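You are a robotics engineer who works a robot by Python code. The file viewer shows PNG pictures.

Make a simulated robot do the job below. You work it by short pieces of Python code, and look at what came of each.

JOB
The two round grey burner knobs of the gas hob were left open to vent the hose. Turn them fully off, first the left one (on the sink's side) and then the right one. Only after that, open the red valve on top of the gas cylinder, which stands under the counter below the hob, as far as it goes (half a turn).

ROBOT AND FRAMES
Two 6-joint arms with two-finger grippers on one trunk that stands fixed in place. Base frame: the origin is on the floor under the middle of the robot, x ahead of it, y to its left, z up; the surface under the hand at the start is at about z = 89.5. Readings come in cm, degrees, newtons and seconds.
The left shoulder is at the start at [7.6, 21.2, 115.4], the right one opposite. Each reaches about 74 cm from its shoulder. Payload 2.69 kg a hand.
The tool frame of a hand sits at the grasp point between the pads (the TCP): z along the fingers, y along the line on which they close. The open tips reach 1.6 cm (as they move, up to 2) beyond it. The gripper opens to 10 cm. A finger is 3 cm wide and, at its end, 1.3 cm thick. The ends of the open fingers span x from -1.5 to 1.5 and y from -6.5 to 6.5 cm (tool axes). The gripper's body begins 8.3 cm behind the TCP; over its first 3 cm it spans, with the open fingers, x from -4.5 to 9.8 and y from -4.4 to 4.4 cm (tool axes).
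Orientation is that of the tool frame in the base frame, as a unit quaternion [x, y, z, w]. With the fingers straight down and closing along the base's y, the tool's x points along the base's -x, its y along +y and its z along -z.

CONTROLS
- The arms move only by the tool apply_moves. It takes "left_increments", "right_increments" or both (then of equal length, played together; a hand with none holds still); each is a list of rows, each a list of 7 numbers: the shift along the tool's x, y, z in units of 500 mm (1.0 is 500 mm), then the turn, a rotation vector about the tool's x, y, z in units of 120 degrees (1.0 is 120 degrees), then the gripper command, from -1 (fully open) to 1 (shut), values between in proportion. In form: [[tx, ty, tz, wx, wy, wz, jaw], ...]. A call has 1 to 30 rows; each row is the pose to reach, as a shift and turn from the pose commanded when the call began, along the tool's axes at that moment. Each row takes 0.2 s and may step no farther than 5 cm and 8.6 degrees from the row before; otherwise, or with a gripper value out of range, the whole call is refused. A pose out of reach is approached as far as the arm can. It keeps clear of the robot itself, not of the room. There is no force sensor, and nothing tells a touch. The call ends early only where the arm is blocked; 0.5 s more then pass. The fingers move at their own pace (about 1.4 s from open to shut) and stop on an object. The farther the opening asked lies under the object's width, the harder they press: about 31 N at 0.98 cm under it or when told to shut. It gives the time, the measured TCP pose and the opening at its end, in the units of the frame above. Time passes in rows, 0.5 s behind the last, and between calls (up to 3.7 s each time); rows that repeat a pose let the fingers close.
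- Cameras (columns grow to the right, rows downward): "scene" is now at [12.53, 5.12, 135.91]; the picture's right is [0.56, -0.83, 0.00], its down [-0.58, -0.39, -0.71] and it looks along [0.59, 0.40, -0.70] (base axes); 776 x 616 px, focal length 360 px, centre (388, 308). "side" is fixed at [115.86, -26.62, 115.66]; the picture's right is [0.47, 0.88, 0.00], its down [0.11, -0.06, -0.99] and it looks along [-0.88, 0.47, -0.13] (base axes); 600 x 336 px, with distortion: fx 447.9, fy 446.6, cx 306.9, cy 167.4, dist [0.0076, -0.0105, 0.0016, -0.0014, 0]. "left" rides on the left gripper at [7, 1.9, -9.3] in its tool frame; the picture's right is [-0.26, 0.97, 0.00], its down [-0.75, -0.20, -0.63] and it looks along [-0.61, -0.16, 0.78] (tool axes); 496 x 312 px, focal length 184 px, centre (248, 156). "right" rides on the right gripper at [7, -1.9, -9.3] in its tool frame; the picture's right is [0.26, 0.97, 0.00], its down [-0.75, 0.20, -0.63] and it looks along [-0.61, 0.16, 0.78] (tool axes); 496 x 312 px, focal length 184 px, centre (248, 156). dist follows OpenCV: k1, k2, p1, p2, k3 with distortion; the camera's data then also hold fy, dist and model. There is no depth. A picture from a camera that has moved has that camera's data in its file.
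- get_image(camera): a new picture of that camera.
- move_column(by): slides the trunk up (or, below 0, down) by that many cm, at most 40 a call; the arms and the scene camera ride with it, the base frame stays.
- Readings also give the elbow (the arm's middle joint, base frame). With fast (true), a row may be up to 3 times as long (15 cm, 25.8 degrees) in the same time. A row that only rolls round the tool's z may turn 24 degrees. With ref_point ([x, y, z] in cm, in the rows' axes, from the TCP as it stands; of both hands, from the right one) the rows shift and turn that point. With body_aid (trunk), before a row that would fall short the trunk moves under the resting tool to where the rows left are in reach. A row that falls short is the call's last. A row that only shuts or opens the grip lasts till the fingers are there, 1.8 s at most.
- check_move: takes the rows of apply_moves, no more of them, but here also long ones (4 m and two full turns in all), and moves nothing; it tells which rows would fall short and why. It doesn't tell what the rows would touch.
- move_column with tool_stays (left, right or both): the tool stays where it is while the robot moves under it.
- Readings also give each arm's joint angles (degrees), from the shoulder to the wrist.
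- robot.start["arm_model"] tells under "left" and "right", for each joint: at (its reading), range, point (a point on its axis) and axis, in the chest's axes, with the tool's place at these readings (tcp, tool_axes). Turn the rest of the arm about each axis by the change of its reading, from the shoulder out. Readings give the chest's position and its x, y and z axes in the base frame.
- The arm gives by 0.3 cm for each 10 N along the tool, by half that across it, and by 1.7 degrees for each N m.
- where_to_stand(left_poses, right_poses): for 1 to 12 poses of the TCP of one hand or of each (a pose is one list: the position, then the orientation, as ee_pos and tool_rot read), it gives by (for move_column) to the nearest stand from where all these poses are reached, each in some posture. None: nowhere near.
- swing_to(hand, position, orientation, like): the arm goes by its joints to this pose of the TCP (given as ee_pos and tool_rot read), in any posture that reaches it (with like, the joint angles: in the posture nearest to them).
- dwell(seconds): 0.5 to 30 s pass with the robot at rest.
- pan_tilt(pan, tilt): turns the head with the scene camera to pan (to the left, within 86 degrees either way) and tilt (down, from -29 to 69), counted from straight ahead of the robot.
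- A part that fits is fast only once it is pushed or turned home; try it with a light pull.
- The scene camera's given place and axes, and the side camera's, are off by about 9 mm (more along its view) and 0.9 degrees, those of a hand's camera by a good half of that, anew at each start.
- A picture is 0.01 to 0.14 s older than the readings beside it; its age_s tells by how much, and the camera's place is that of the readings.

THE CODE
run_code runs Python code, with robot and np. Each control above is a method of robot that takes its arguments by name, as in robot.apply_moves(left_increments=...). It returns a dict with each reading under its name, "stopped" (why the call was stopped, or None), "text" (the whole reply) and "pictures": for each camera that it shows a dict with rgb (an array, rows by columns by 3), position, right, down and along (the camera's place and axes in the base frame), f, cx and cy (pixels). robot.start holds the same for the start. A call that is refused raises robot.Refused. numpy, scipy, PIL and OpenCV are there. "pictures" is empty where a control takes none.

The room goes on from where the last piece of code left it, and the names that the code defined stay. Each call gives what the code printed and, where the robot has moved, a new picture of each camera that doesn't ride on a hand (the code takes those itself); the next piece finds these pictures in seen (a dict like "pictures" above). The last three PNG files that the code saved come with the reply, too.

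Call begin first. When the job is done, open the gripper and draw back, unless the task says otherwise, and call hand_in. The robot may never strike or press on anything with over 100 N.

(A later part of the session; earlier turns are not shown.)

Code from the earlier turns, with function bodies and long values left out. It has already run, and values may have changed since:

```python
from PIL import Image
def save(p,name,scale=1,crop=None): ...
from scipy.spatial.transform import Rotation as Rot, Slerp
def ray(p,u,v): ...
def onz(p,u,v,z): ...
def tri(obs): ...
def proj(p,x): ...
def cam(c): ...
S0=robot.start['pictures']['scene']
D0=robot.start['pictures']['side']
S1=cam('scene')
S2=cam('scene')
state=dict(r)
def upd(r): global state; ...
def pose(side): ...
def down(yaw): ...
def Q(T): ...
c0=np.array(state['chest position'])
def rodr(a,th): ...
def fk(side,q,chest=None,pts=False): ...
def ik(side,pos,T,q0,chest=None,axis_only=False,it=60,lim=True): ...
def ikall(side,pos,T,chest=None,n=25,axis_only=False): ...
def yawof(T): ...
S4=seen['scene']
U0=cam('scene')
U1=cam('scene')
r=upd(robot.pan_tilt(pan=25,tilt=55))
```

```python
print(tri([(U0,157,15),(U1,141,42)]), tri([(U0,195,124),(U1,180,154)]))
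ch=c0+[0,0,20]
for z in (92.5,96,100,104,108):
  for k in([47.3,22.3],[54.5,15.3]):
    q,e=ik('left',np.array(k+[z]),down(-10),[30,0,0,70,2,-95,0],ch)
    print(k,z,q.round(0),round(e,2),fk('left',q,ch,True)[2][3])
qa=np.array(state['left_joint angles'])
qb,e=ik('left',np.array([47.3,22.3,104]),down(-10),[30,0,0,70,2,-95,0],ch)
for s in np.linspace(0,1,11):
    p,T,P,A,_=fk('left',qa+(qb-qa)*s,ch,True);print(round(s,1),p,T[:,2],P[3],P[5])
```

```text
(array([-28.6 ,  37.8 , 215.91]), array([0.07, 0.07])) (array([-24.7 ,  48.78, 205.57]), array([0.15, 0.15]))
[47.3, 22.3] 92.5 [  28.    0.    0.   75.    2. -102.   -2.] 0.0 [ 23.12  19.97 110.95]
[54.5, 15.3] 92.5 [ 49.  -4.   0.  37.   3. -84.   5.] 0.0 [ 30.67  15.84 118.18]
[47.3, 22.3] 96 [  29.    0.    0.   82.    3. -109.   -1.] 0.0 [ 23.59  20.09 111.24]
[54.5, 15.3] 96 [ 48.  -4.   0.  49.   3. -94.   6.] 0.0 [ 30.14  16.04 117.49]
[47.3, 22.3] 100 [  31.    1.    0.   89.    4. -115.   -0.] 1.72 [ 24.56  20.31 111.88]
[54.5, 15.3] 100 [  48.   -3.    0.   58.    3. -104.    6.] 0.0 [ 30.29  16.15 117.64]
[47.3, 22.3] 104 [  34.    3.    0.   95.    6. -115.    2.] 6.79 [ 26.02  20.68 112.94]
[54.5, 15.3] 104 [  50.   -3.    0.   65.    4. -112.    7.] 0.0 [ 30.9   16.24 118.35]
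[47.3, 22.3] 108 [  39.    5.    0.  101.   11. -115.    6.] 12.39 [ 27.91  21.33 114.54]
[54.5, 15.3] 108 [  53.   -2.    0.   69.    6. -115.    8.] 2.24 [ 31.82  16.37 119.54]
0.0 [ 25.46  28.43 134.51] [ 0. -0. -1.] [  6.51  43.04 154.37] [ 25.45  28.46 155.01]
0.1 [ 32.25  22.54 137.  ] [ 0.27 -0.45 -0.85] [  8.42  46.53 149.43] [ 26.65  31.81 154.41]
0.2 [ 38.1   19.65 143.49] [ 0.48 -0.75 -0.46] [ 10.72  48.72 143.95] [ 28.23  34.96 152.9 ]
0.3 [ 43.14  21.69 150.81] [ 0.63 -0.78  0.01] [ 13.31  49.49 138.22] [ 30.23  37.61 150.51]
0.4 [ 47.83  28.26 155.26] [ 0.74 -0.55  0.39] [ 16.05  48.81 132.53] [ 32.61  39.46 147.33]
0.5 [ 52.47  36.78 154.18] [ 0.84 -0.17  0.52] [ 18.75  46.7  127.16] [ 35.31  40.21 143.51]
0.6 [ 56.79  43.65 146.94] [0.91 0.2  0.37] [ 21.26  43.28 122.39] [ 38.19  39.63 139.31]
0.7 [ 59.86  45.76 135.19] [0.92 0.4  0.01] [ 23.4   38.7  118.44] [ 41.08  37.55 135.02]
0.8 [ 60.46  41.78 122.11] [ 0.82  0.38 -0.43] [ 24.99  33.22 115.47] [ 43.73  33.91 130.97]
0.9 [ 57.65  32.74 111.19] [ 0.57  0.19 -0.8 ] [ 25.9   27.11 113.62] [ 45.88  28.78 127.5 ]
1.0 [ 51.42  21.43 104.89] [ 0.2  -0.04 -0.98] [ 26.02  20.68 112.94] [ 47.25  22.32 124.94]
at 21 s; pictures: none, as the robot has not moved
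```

```python
r=upd(robot.move_column(by=12)); print(r['text'])
qa=np.array(state['left_joint angles'])
qb=np.array([45,10,0,95,0,-95,0.])
for s in np.linspace(0,1,11):
    p,T,P,A,_=fk('left',qa+(qb-qa)*s,None,True);print(round(s,1),p,T[:,2],P[3],P[5])
S5=cam('scene')
print('bottle cap',tri([(S0,277,108),(S5,*proj(S5,onz(S0,277,108,118))),(D0,546,105)]))
```

```text
clock: 22.5
left_ee_pos: [25.4, 28.44, 134.4]
left_tool_rot: [0.001, 1.0, 0.0, -0.001]
left_opening: 10.0
left_joint angles: [19.1, 130.7, 0.0, 121.0, -45.3, 86.7, -151.5]
left_elbow: [6.38, 42.86, 154.33]
right_ee_pos: [54.29, -3.96, 138.49]
right_tool_rot: [-0.001, 1.0, -0.001, 0.001]
right_opening: 9.96
right_joint angles: [120.3, 1.4, 0.0, 2.7, 27.3, -115.0, 27.2]
right_elbow: [31.18, -7.96, 151.36]
trunk travel left (down, up): [-91.1, 2.9]
chest position: [-0.03, 0.01, 135.29]
chest axes: [[1.0, 0.0, -0.0004], [0.0, 1.0, -0.0005], [0.0004, 0.0005, 1.0]]
head pan, tilt: [25.0, 55.0]
0.0 [ 25.39  28.35 134.51] [ 0. -0. -1.] [  6.42  42.91 154.42] [ 25.38  28.36 155.01]
0.1 [ 31.69  22.82 137.05] [ 0.27 -0.42 -0.87] [  8.11  46.24 149.8 ] [ 26.24  31.43 154.84]
0.2 [ 36.95  19.54 143.31] [ 0.46 -0.72 -0.52] [ 10.38  48.4  144.77] [ 27.51  34.32 153.92]
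0.3 [ 41.23  20.17 150.89] [ 0.58 -0.81 -0.07] [ 13.13  49.26 139.59] [ 29.26  36.76 152.28]
0.4 [ 45.08  24.78 156.93] [ 0.66 -0.67  0.34] [ 16.21  48.8  134.53] [ 31.5   38.49 150.01]
0.5 [ 49.19  31.78 159.06] [ 0.73 -0.37  0.58] [ 19.45  47.01 129.82] [ 34.19  39.26 147.27]
0.6 [ 53.86  38.53 156.2 ] [ 0.81 -0.02  0.58] [ 22.62  43.99 125.67] [ 37.21  38.86 144.25]
0.7 [ 58.7   42.29 148.8 ] [0.89 0.25 0.37] [ 25.51  39.86 122.26] [ 40.38  37.12 141.18]
0.8 [ 62.62  41.26 138.65] [0.93 0.35 0.02] [ 27.91  34.82 119.7 ] [ 43.46  33.98 138.31]
0.9 [ 64.26  35.19 128.15] [ 0.88  0.28 -0.38] [ 29.6   29.12 118.06] [ 46.16  29.45 135.87]
1.0 [ 62.53  25.46 119.55] [ 0.7   0.09 -0.71] [ 30.42  23.   117.36] [ 48.16  23.66 134.06]
bottle cap (array([ 57.91,  58.82, 116.81]), array([0.36, 0.39, 0.09]))
at 22 s; pictures: scene, side
```

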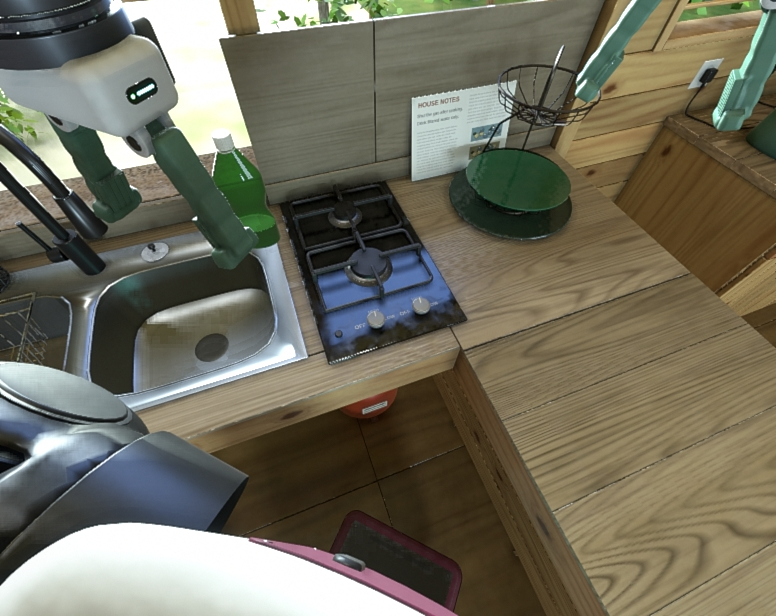

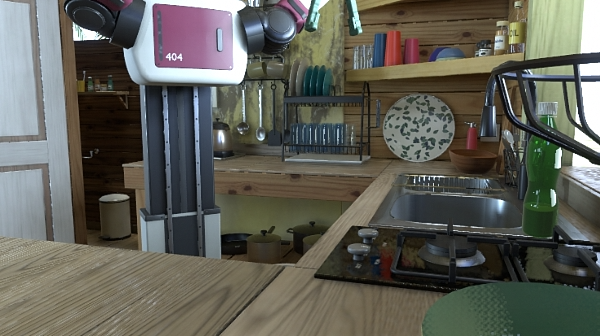

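```python
def fl(x): return [float(v) for v in x]
def brief(side='left'):
    p,T=pose(side)
    print('t',state['clock'],'stop',state.get('stopped'),side,p,'z',T[:,2].round(3),'yaw %.1f'%yawof(T),'open',state[side+'_opening'],'q',state[side+'_joint angles'],'elb',state[side+'_elbow'],'chest',state['chest position'][2])
def swingq(side,q):
    p,T=fk(side,q)
    r=upd(robot.swing_to(hand=side,position=fl(p),orientation=fl(Q(T)),like=fl(q)));brief(side);return r
r=swingq('left',qa+(qb-qa)*0.42)
r=swingq('left',qb)
print(r['text'])
```

```text
Traceback (most recent call last):
  File "code12", line 8, in <module>
    r=swingq('left',qa+(qb-qa)*0.42)
  File "code12", line 7, in swingq
    r=upd(robot.swing_to(hand=side,position=fl(p),orientation=fl(Q(T)),like=fl(q)));brief(side);return r
          ~~~~~~~~~~~~~~^^^^^^^^^^^^^^^^^^^^^^^^^^^^^^^^^^^^^^^^^^^^^^^^^^^^^^^^^^
Refused: it found no way there; nothing moved
at 22 s; pictures: scene, side
```

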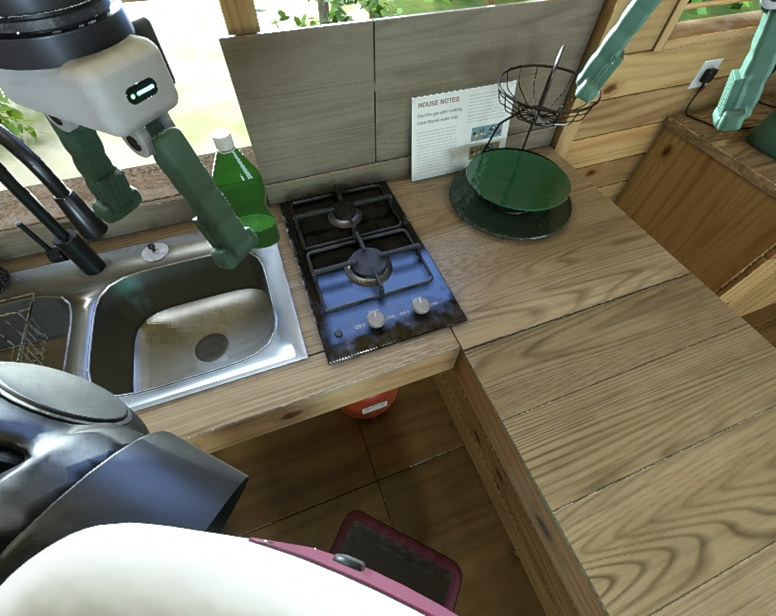

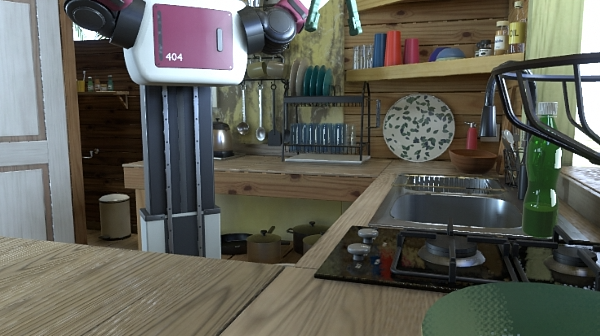

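```python
for s in (1.0,0.6,0.7,0.3,0.2):
    try:
        r=swingq('left',qa+(qb-qa)*s); print('ok',s); break
    except robot.Refused as e: print(s,e)
```

```text
t 26.7 stop None left [ 62.57  25.36 119.53] z [ 0.7   0.09 -0.71] yaw -16.7 open 10.0 q [45.0, 9.9, 0.0, 95.3, -0.2, -95.3, -0.2] elb [30.64, 22.75, 117.22] chest 135.27
ok 1.0
at 27 s; pictures: scene, side
```

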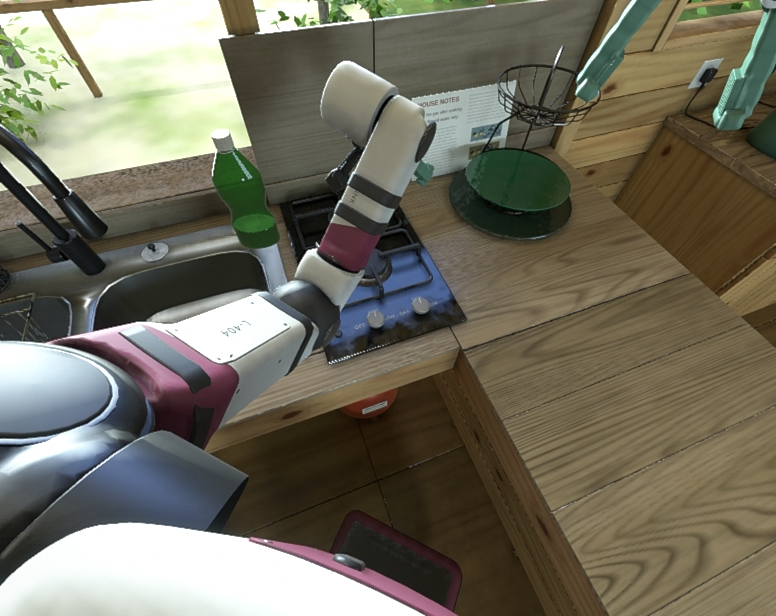

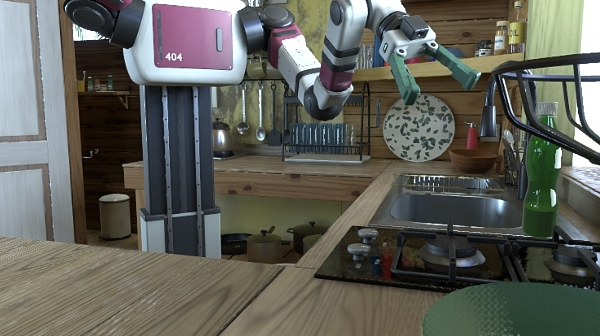

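```python
JAW={'left':-1.0,'right':-1.0}
def jaw_for(w): return 1-2*w/10.0
def rows_to(side,targets,jaw=None,step=2.0,ang=5.0,start=None):
    p0,T0=pose(side) if start is None else start
    rows=[];pa,Ta=p0,T0
    j=JAW[side] if jaw is None else jaw
    for pb,Tb in targets:
        pb=np.array(pb,float);rv=Rot.from_matrix(Ta.T@Tb).as_rotvec()
        n=int(max(1,np.ceil(np.linalg.norm(pb-pa)/step),np.ceil(np.degrees(np.linalg.norm(rv))/ang)))
        for i in range(1,n+1):
            p=pa+(pb-pa)*i/n;T=Ta@Rot.from_rotvec(rv*i/n).as_matrix()
            rows.append(fl(np.r_[T0.T@(p-p0)/50,np.degrees(Rot.from_matrix(T0.T@T).as_rotvec())/120,j]))
        pa,Ta=pb,Tb
    return rows
def move(side,targets,jaw=None,step=2.0,ang=5.0,check=True,verbose=True):
    rows=rows_to(side,targets,jaw,step,ang)
    assert len(rows)<=30,len(rows)
    if check:
        c=robot.check_move(**{side+'_increments':rows})
        if verbose: print('check:',c['text'][:400])
        if check=='only': return c
    r=upd(robot.apply_moves(**{side+'_increments':rows}))
    if jaw is not None: JAW[side]=jaw
    brief(side);return r
def tilt(yaw,t,az=0):
    # fingers down, leaned by t degrees so that they point toward azimuth az
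    a=np.radians(az);return Rot.from_rotvec(np.array([np.sin(a),-np.cos(a),0])*np.radians(t)).as_matrix()@down(yaw)
print(tilt(0,20)[:,2])
c=move('left',[([52,22.3,103],tilt(0,12))],check='only')
print(c.keys())
```

```text
[ 0.34  0.   -0.94]
check: every row is in reach
dict_keys(['stopped', 'text', 'every row is in reach', 'pictures'])
at 27 s; pictures: scene, side
```

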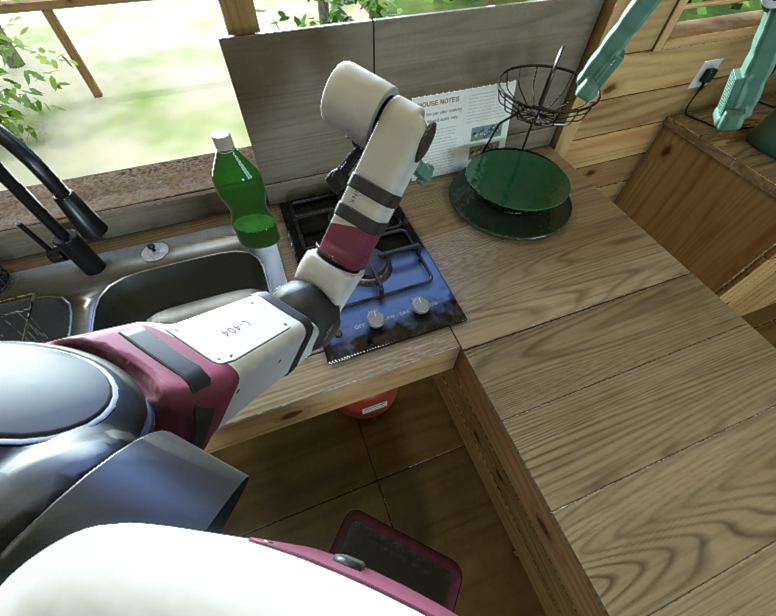

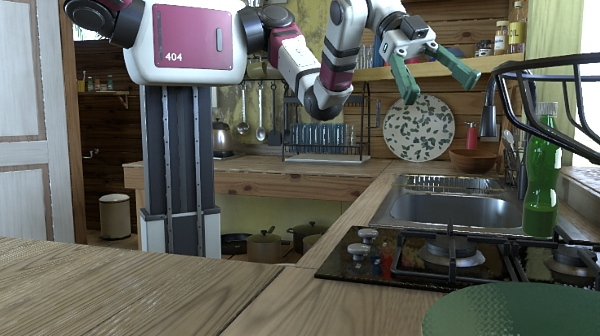

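```python
r=move('left',[([52,22.3,103],tilt(0,12))])
L1=cam('left');save(L1,'l.png',2.5)
print(proj(L1,[47.3,22.3,92.8]),proj(L1,[54.5,15.3,92.7]))
```

```text
check: every row is in reach
t 29.1 stop None left [ 51.93  22.21 102.73] z [ 0.21 -0.   -0.98] yaw 0.4 open 10.0 q [33.4, 2.5, 0.0, 90.4, 3.4, -110.3, 10.3] elb [25.58, 20.43, 112.63] chest 135.27
[227.52  20.71] [191.04 111.09]
at 29 s; pictures: scene, side, l.png
```

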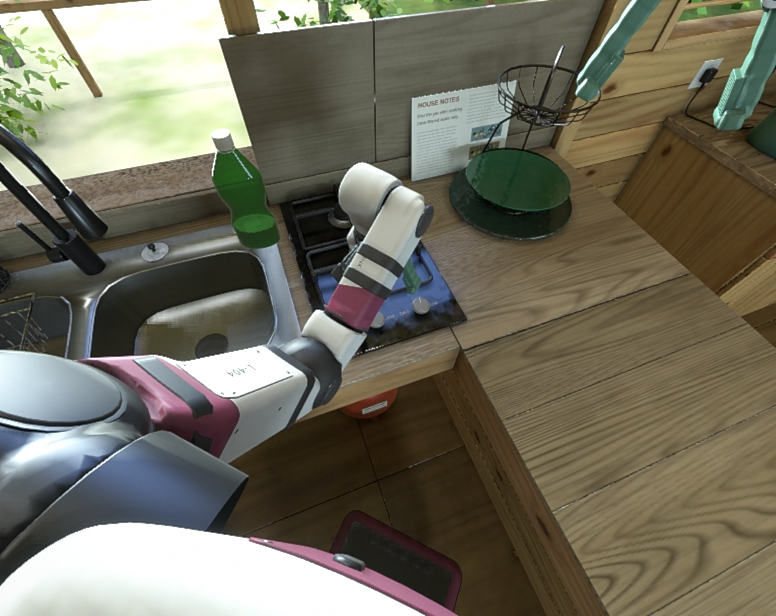

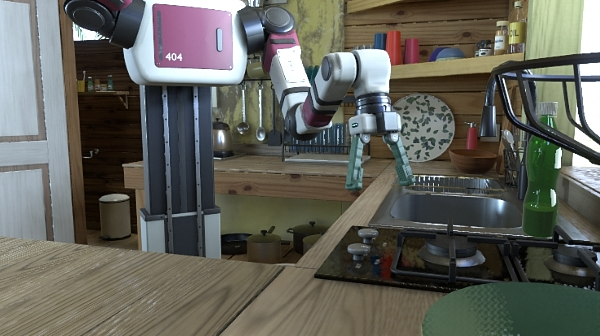

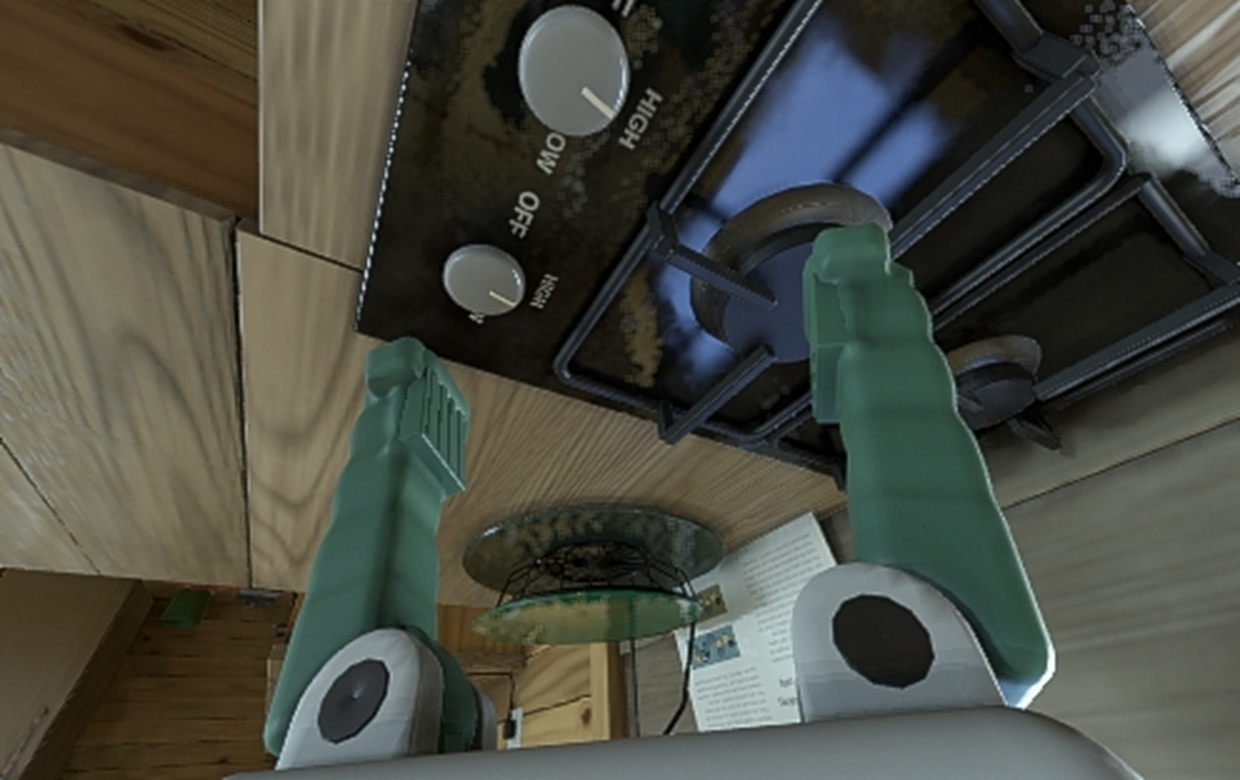

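```python
r=move('left',[([47.6,22.3,97.6],down(0))],jaw=jaw_for(7),step=1.0,ang=3)
L2=cam('left');save(L2,'l2.png',2.5)
r=move('left',[([47.6,22.3,97.6],down(100))],ang=8)
L3=cam('left');save(L3,'l3.png',2.5)
```

```text
check: every row is in reach
t 30.9 stop None left [47.56 22.53 97.93] z [-0. -0. -1.] yaw -0.2 open 7.01 q [30.2, 1.5, 0.0, 84.4, 3.9, -113.2, 9.2] elb [24.31, 20.57, 111.57] chest 135.27
check: every row is in reach
t 33.9 stop None left [47.71 22.32 97.53] z [-0. -0. -1.] yaw 100.2 open 7.01 q [30.3, 1.2, 0.0, 83.6, 3.7, -112.5, 109.6] elb [24.29, 20.23, 111.69] chest 135.27
at 34 s; pictures: scene, side, l2.png, l3.png
```

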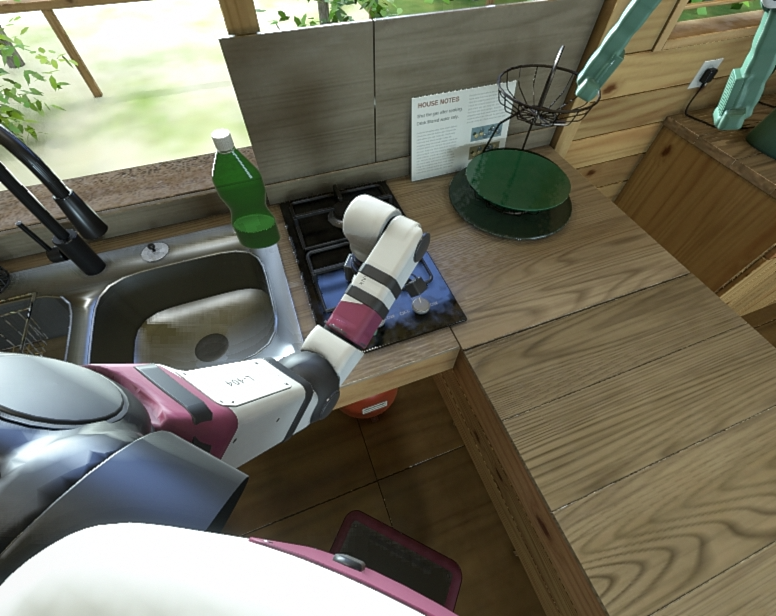

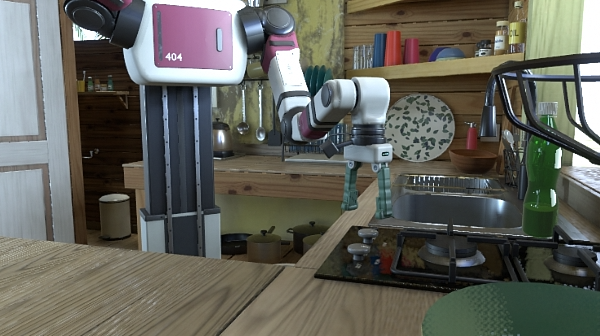

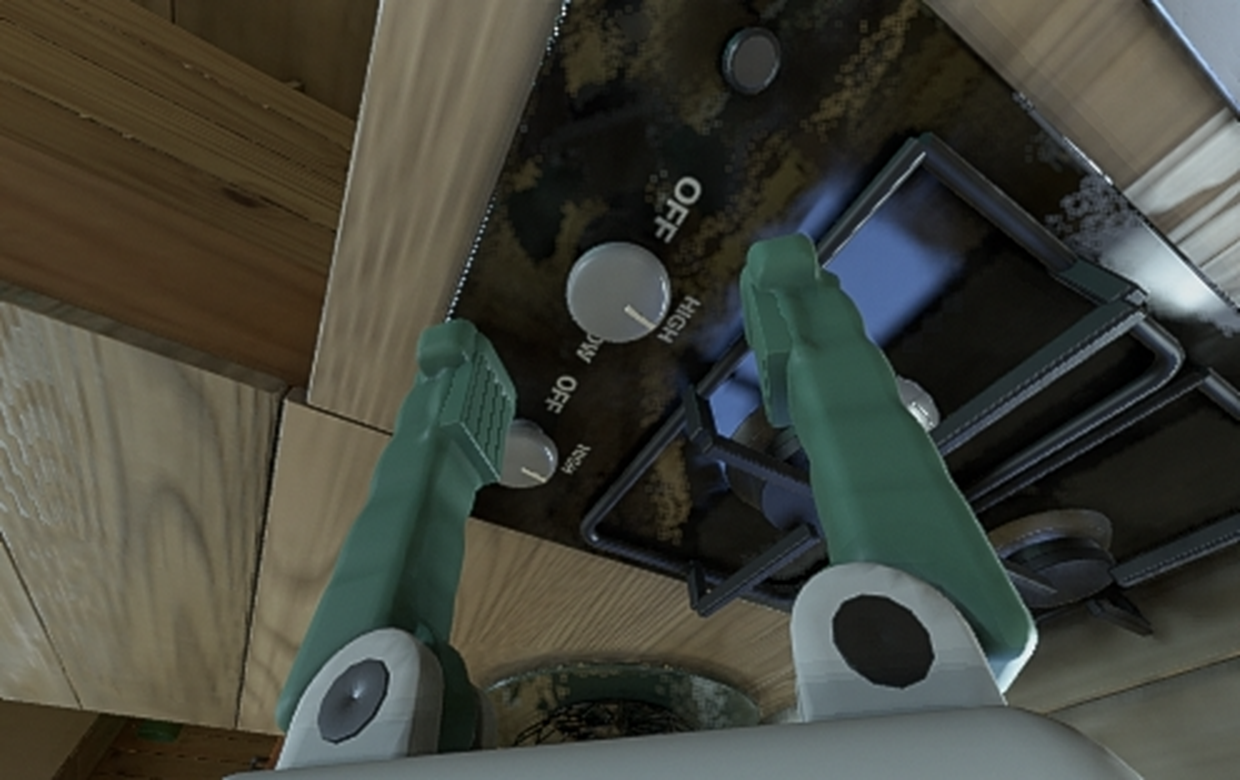

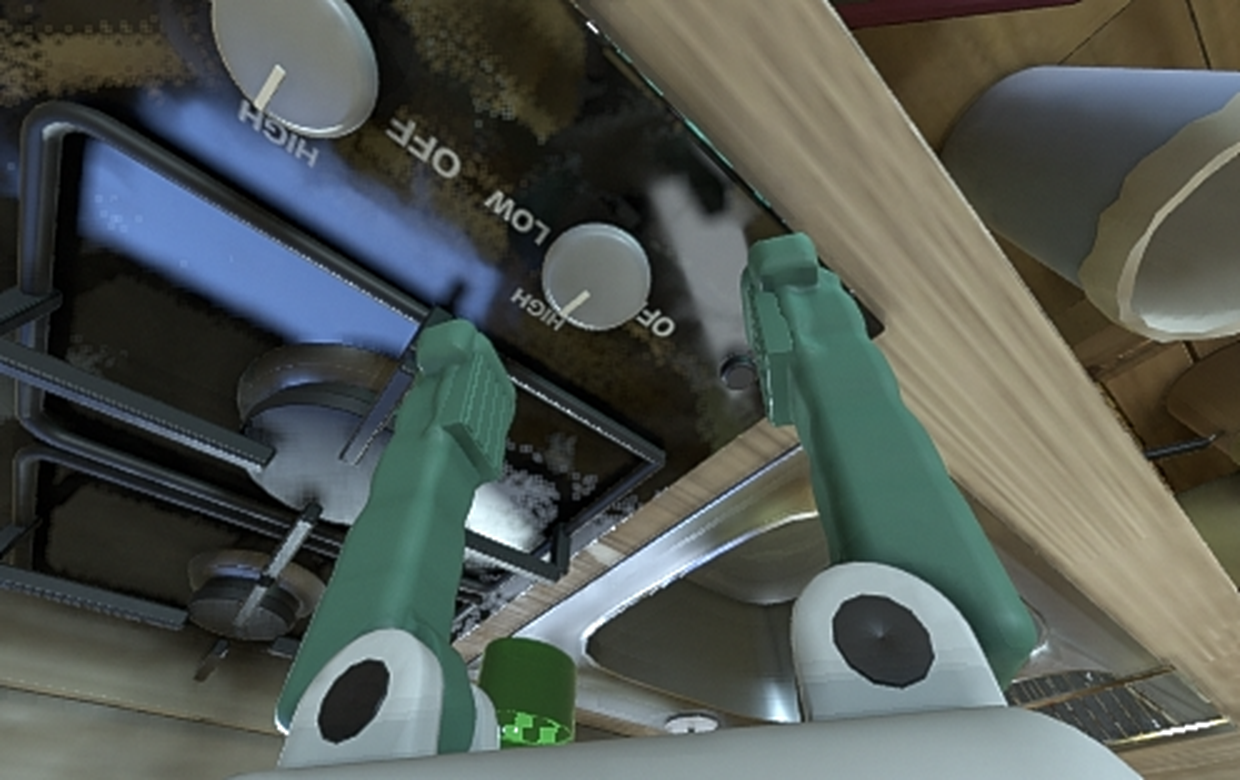

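```python
def t3(*obs,s=2.5): return tri([(p,u/s,v/s) for p,u,v in obs])
print('L centre',t3((L1,574,70),(L2,618,291),(L3,596,276)))
print('L ptr in',t3((L1,586,90),(L2,628,307),(L3,585,293)))
print('L ptr out',t3((L1,611,117),(L2,653,330),(L3,566,315)))
print('R centre',t3((L1,484,279),(L2,522,454),(L3,295,52)))
print('R ptr in',t3((L1,492,293),(L2,526,468),(L3,280,68)))
print('R ptr out',t3((L1,511,309),(L2,544,482),(L3,259,108)))
print('OFF O right',t3((L1,529,200),(L2,567,384),(L3,447,163)))
print('LOW W',t3((L1,548,165),(L2,584,353),(L3,498,203)))
print('OFF O left',t3((L2,688,191),(L3,664,326)))
print('igniter',t3((L2,753,59),(L3,738,376)))
print('grate post top',t3((L1,668,250),(L2,703,445),(L3,410,362)))
print('grate post bottom',t3((L1,654,208),(L2,689,388),(L3,438,312)))
print('grate corner',t3((L2,922,138),(L3,663,456)))
# rectified top views
import cv2
def topview(p,c,z,half=6,res=60,up=45):
    n=int(2*half*res);a=np.radians(up);U=np.array([np.cos(a),np.sin(a),0]);Rr=np.array([np.sin(a),-np.cos(a),0])
    g=(np.arange(n)+.5)/res-half
    X=np.array([c[0],c[1],z])+g[None,:,None]*Rr-g[:,None,None]*U
    d=X-np.array(p['position']);zz=d@np.array(p['along'])
    u=p['cx']+p['f']*(d@np.array(p['right']))/zz-.5;v=p['cy']+p['f']*(d@np.array(p['down']))/zz-.5
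    im=cv2.remap(p['rgb'].astype(np.uint8),u.astype(np.float32),v.astype(np.float32),cv2.INTER_CUBIC)
    im=im.copy();cv2.drawMarker(im,(n//2,n//2),(255,0,0),cv2.MARKER_CROSS,15,1)
    return im
Image.fromarray(np.hstack([topview(p,[47.6,22.3],92.6,4,50) for p in (L1,L2,L3)])).save('a.png')
```

```text
L centre (array([48.37, 22.13, 91.29]), array([0.14, 0.06, 0.16]))
L ptr in (array([48.8 , 22.42, 91.98]), array([0.08, 0.08, 0.14]))
L ptr out (array([49.66, 23.08, 92.43]), array([0.02, 0.02, 0.01]))
R centre (array([55.82, 14.92, 91.25]), array([0.22, 0.08, 0.19]))
R ptr in (array([56.07, 15.23, 92.03]), array([0.1 , 0.03, 0.09]))
R ptr out (array([56.78, 15.99, 92.59]), array([0.07, 0.07, 0.09]))
OFF O right (array([53.1 , 18.27, 89.92]), array([0.13, 0.04, 0.13]))
LOW W (array([51.71, 19.67, 89.91]), array([0.06, 0.14, 0.13]))
OFF O left (array([45.96, 25.39, 89.79]), array([0.05, 0.05]))
igniter (array([42.64, 27.92, 90.32]), array([0.13, 0.13]))
grate post top (array([55.38, 24.05, 93.23]), array([0.19, 0.09, 0.12]))
grate post bottom (array([55.31, 23.89, 89.59]), array([0.13, 0.14, 0.27]))
grate corner (array([46.21, 33.15, 90.15]), array([0.06, 0.06]))
at 34 s; pictures: a.png
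```

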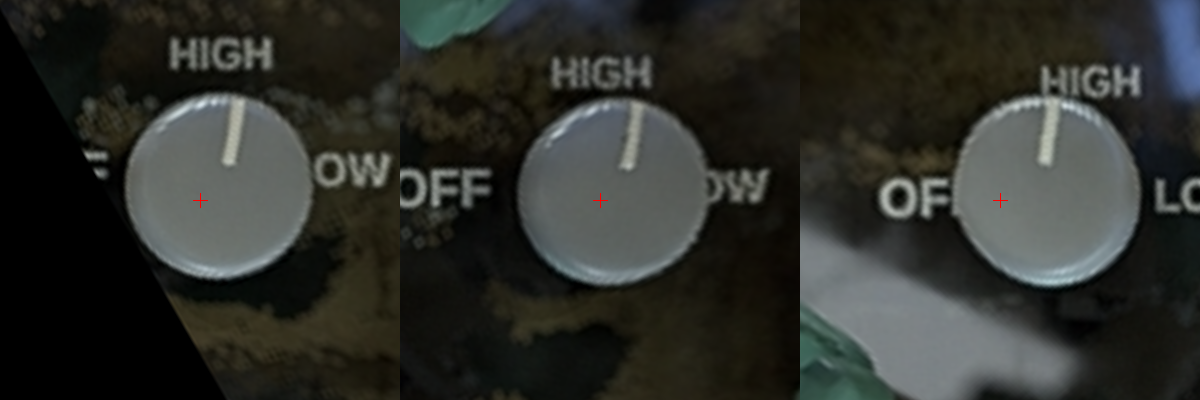

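```python
KL=np.array([48.35,22.12])
r=move('left',[([*KL,97.0],down(-3))],jaw=jaw_for(6),ang=8)
r=move('left',[([*KL,94.6],down(-3))],step=0.6)
L4=cam('left');save(L4,'l.png',2.5)
D=cam('side');save(D,'d.png',7,(320,180,430,280))
p,T=pose('left');print(proj(D,p),proj(D,[*KL,92.3]),proj(D,p+T@[0,3.6,1.8]),proj(D,p+T@[0,-3.6,1.8]))
```

```text
check: every row is in reach
t 36.8 stop None left [48.27 22.1  97.01] z [ 0.  0. -1.] yaw -3.6 open 6.02 q [31.1, 1.0, 0.0, 80.6, 3.4, -110.1, 6.0] elb [24.59, 20.12, 112.0] chest 135.27
check: every row is in reach
t 38.1 stop None left [48.41 22.1  94.58] z [ 0.01  0.01 -1.  ] yaw -2.9 open 6.02 q [30.1, 0.4, 0.0, 76.4, 2.3, -104.7, 6.2] elb [24.25, 19.93, 111.43] chest 135.27
[366.8  223.08] [366.5  234.72] [382.61 230.1 ] [350.27 234.7 ]
at 38 s; pictures: scene, side, l.png, d.png
```

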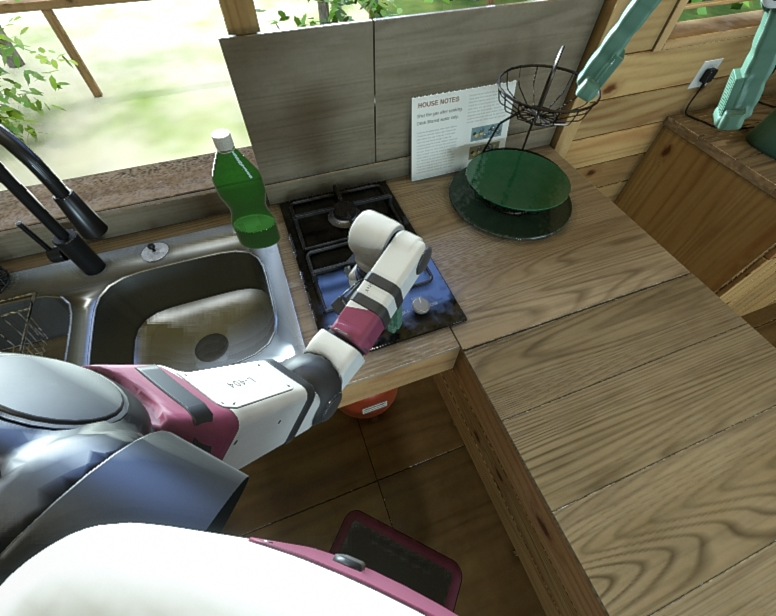

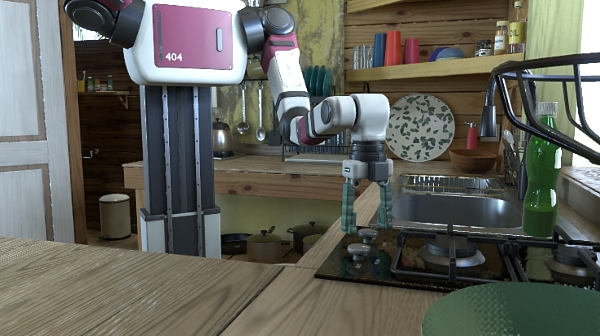

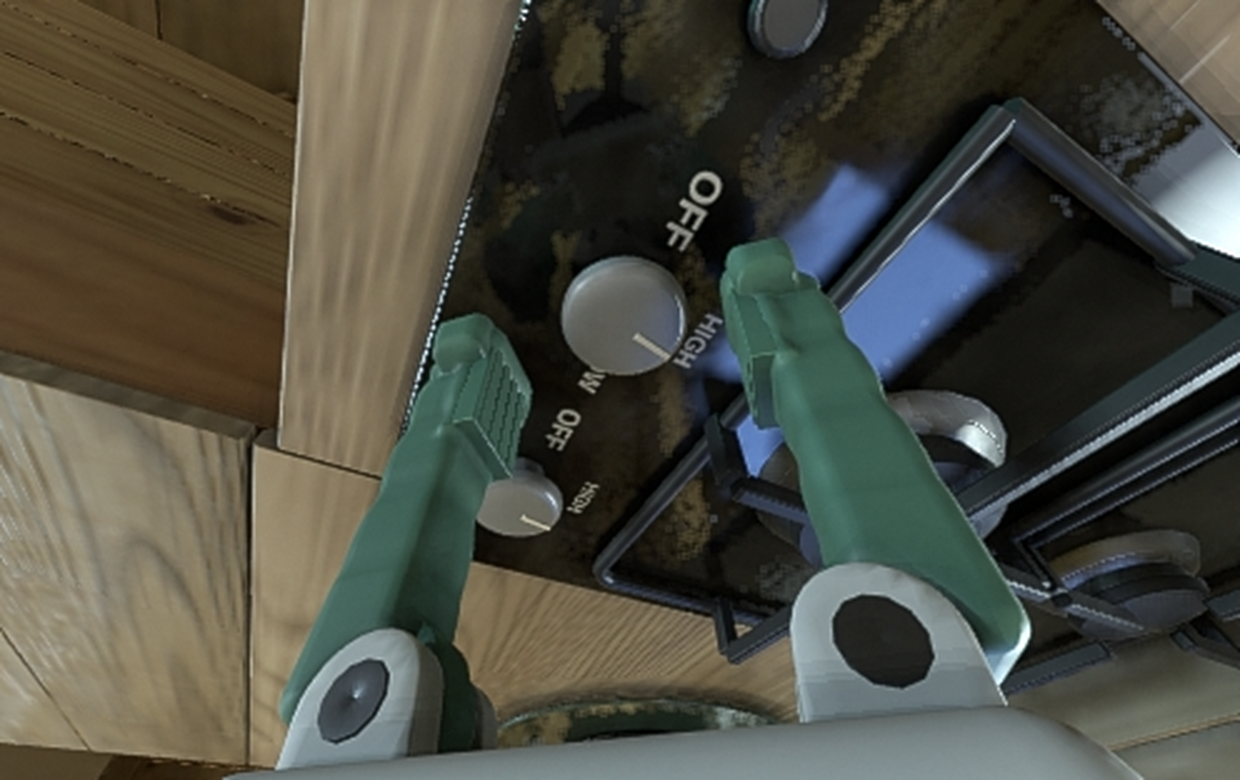

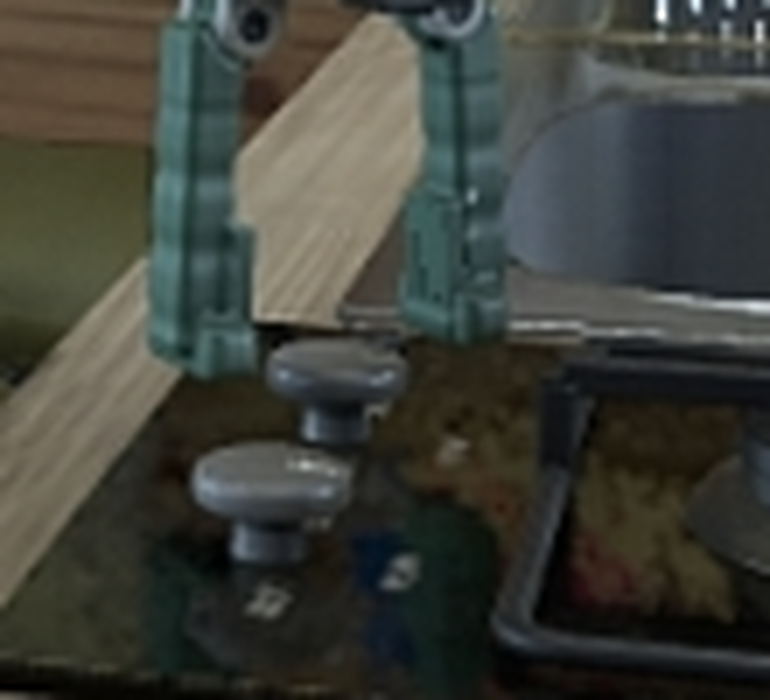

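```python
KL=np.array([48.38,22.2])
r=move('left',[([*KL,92.6],down(-3))],step=0.5)
def grip(side,w,n=6):
    j=jaw_for(w);JAW[side]=j
    r=upd(robot.apply_moves(**{side+'_increments':[[0,0,0,0,0,0,j]]*n}));brief(side);return r
grip('left',4.3,4)
L5=cam('left');save(L5,'l.png',2.5)
D=cam('side');save(D,'d.png',7,(320,180,430,280))
```

```text
check: every row is in reach
t 39.1 stop None left [48.47 22.26 92.77] z [-0.  0. -1.] yaw -2.9 open 6.02 q [30.0, 0.6, 0.0, 71.9, 2.8, -100.5, 6.0] elb [24.07, 19.85, 111.83] chest 135.27
t 40.5 stop None left [48.24 22.1  92.63] z [-0.  0. -1.] yaw -2.9 open 4.29 q [29.9, 0.5, 0.0, 72.1, 2.7, -100.6, 5.9] elb [23.77, 20.09, 111.64] chest 135.27
at 41 s; pictures: scene, side, l.png, d.png
```

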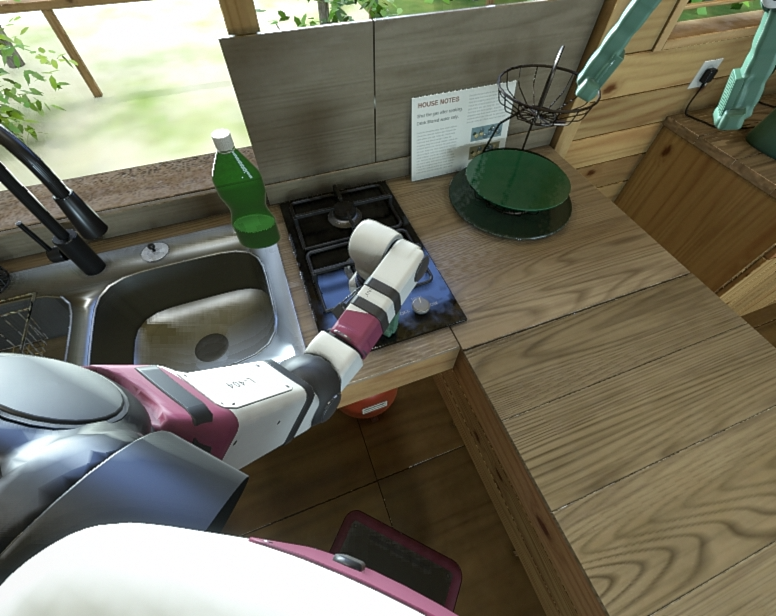

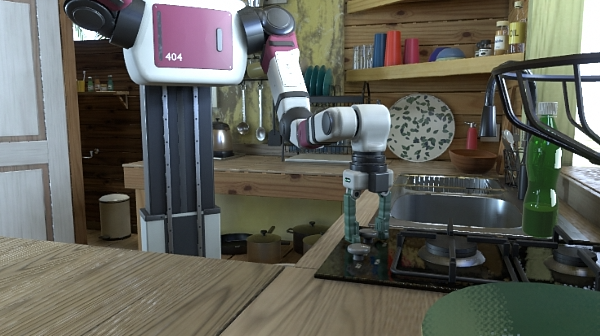

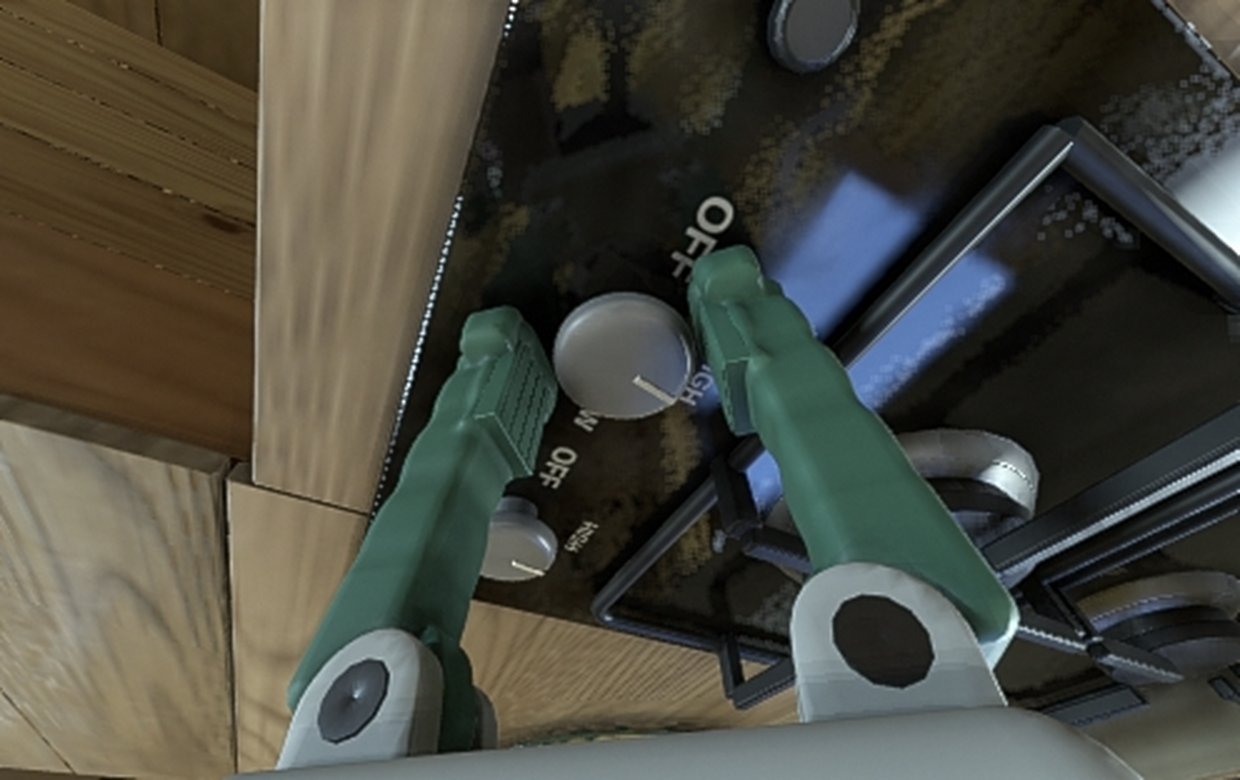

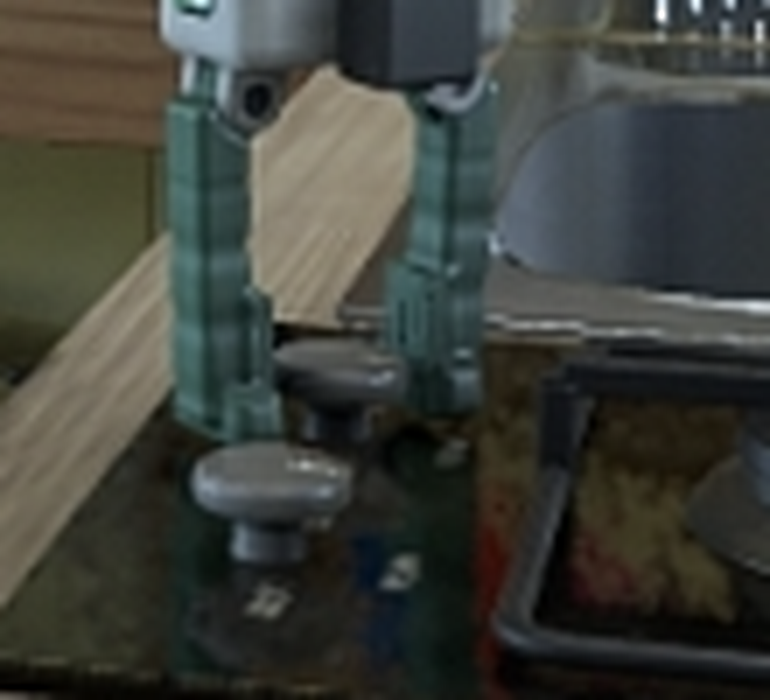

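```python
grip('left',3.1,5)
def roll(side,deg,step=4.0):
    # deg>0: anticlockwise seen from above when the fingers point down
    n=int(np.ceil(abs(deg)/step));rows=[[0,0,0,0,0,-deg*i/n/120,JAW[side]] for i in range(1,n+1)]
    r=upd(robot.apply_moves(**{side+'_increments':rows}));brief(side);return r
L6=cam('left')
roll('left',40)
L7=cam('left');save(L7,'l.png',2.5)
Image.fromarray(np.hstack([topview(p,KL,92.3,5,50) for p in (L6,L7)])).save('a.png')
```

```text
t 42.1 stop None left [48.35 22.3  92.65] z [-0.  0. -1.] yaw -2.7 open 3.39 q [29.9, 0.6, 0.0, 71.9, 2.7, -100.5, 5.9] elb [24.26, 19.98, 111.69] chest 135.3
t 44.4 stop None left [48.39 22.21 92.65] z [-0.   -0.01 -1.  ] yaw 37.1 open 3.39 q [30.2, 0.8, 0.0, 71.5, 3.1, -100.6, 45.8] elb [24.36, 19.97, 111.59] chest 135.3
at 44 s; pictures: scene, side, l.png, a.png
```

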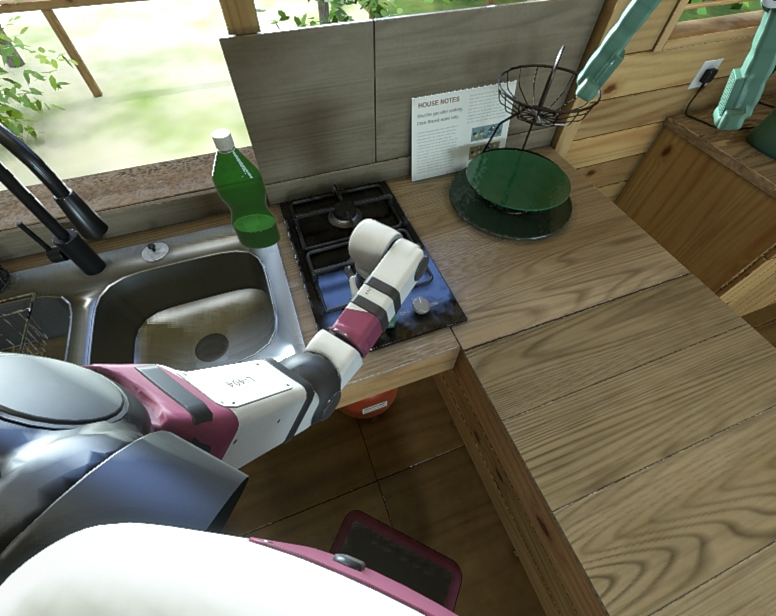

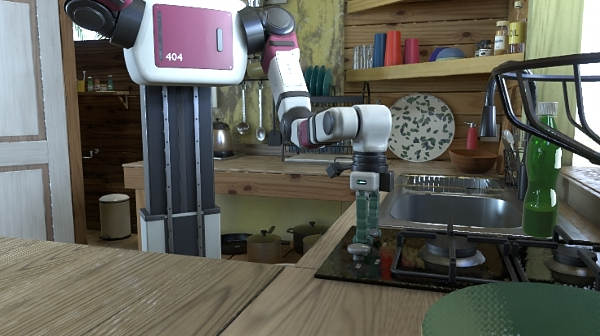

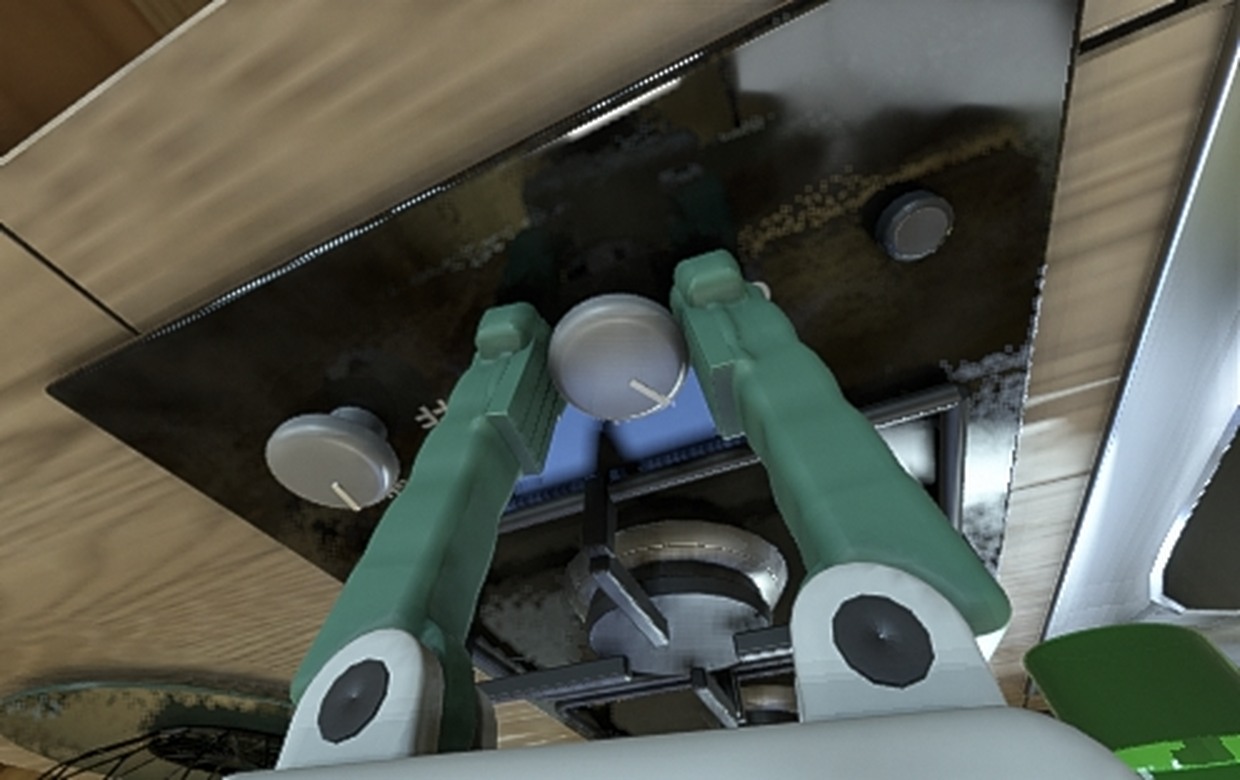

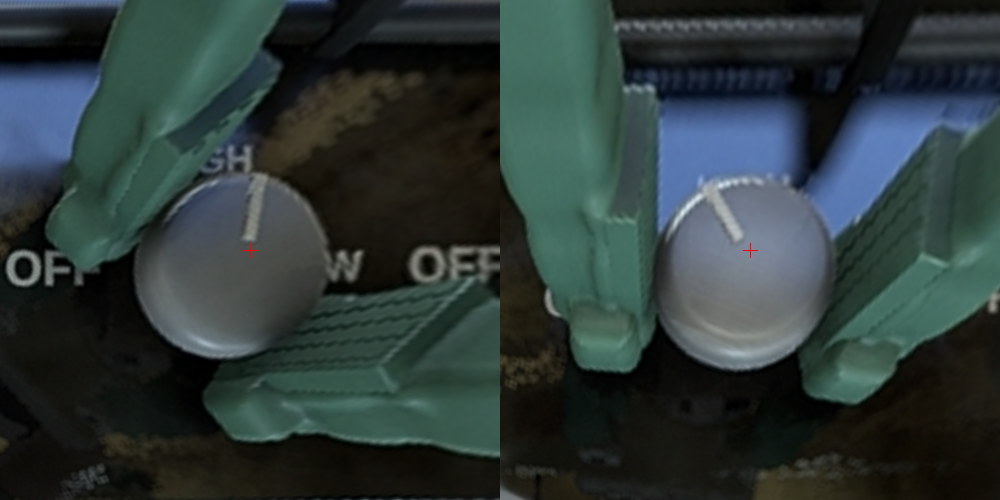

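```python
ims=[]
def closeup(p,box=(205,105,295,180),s=5):
    return np.array(Image.fromarray(p['rgb'].astype(np.uint8)).crop(box).resize(((box[2]-box[0])*s,(box[3]-box[1])*s),Image.BICUBIC))
roll('left',52);La=cam('left')
roll('left',7,2);Lb=cam('left')
Image.fromarray(np.hstack([closeup(p) for p in (L7,La,Lb)])).save('b.png')
Image.fromarray(np.hstack([topview(p,KL,92.3,5,50) for p in (La,Lb)])).save('a.png')
```

```text
t 47.3 stop None left [48.42 22.04 92.59] z [-0.   -0.01 -1.  ] yaw 89.0 open 3.39 q [30.1, 0.8, 0.0, 71.6, 3.3, -100.4, 97.7] elb [24.36, 19.97, 111.59] chest 135.38
t 48.6 stop None left [48.42 22.02 92.62] z [-0.01 -0.01 -1.  ] yaw 96.1 open 3.36 q [30.1, 0.6, 0.0, 71.8, 3.0, -100.5, 104.9] elb [23.87, 20.06, 111.98] chest 135.2
at 49 s; pictures: scene, side, b.png, a.png
```

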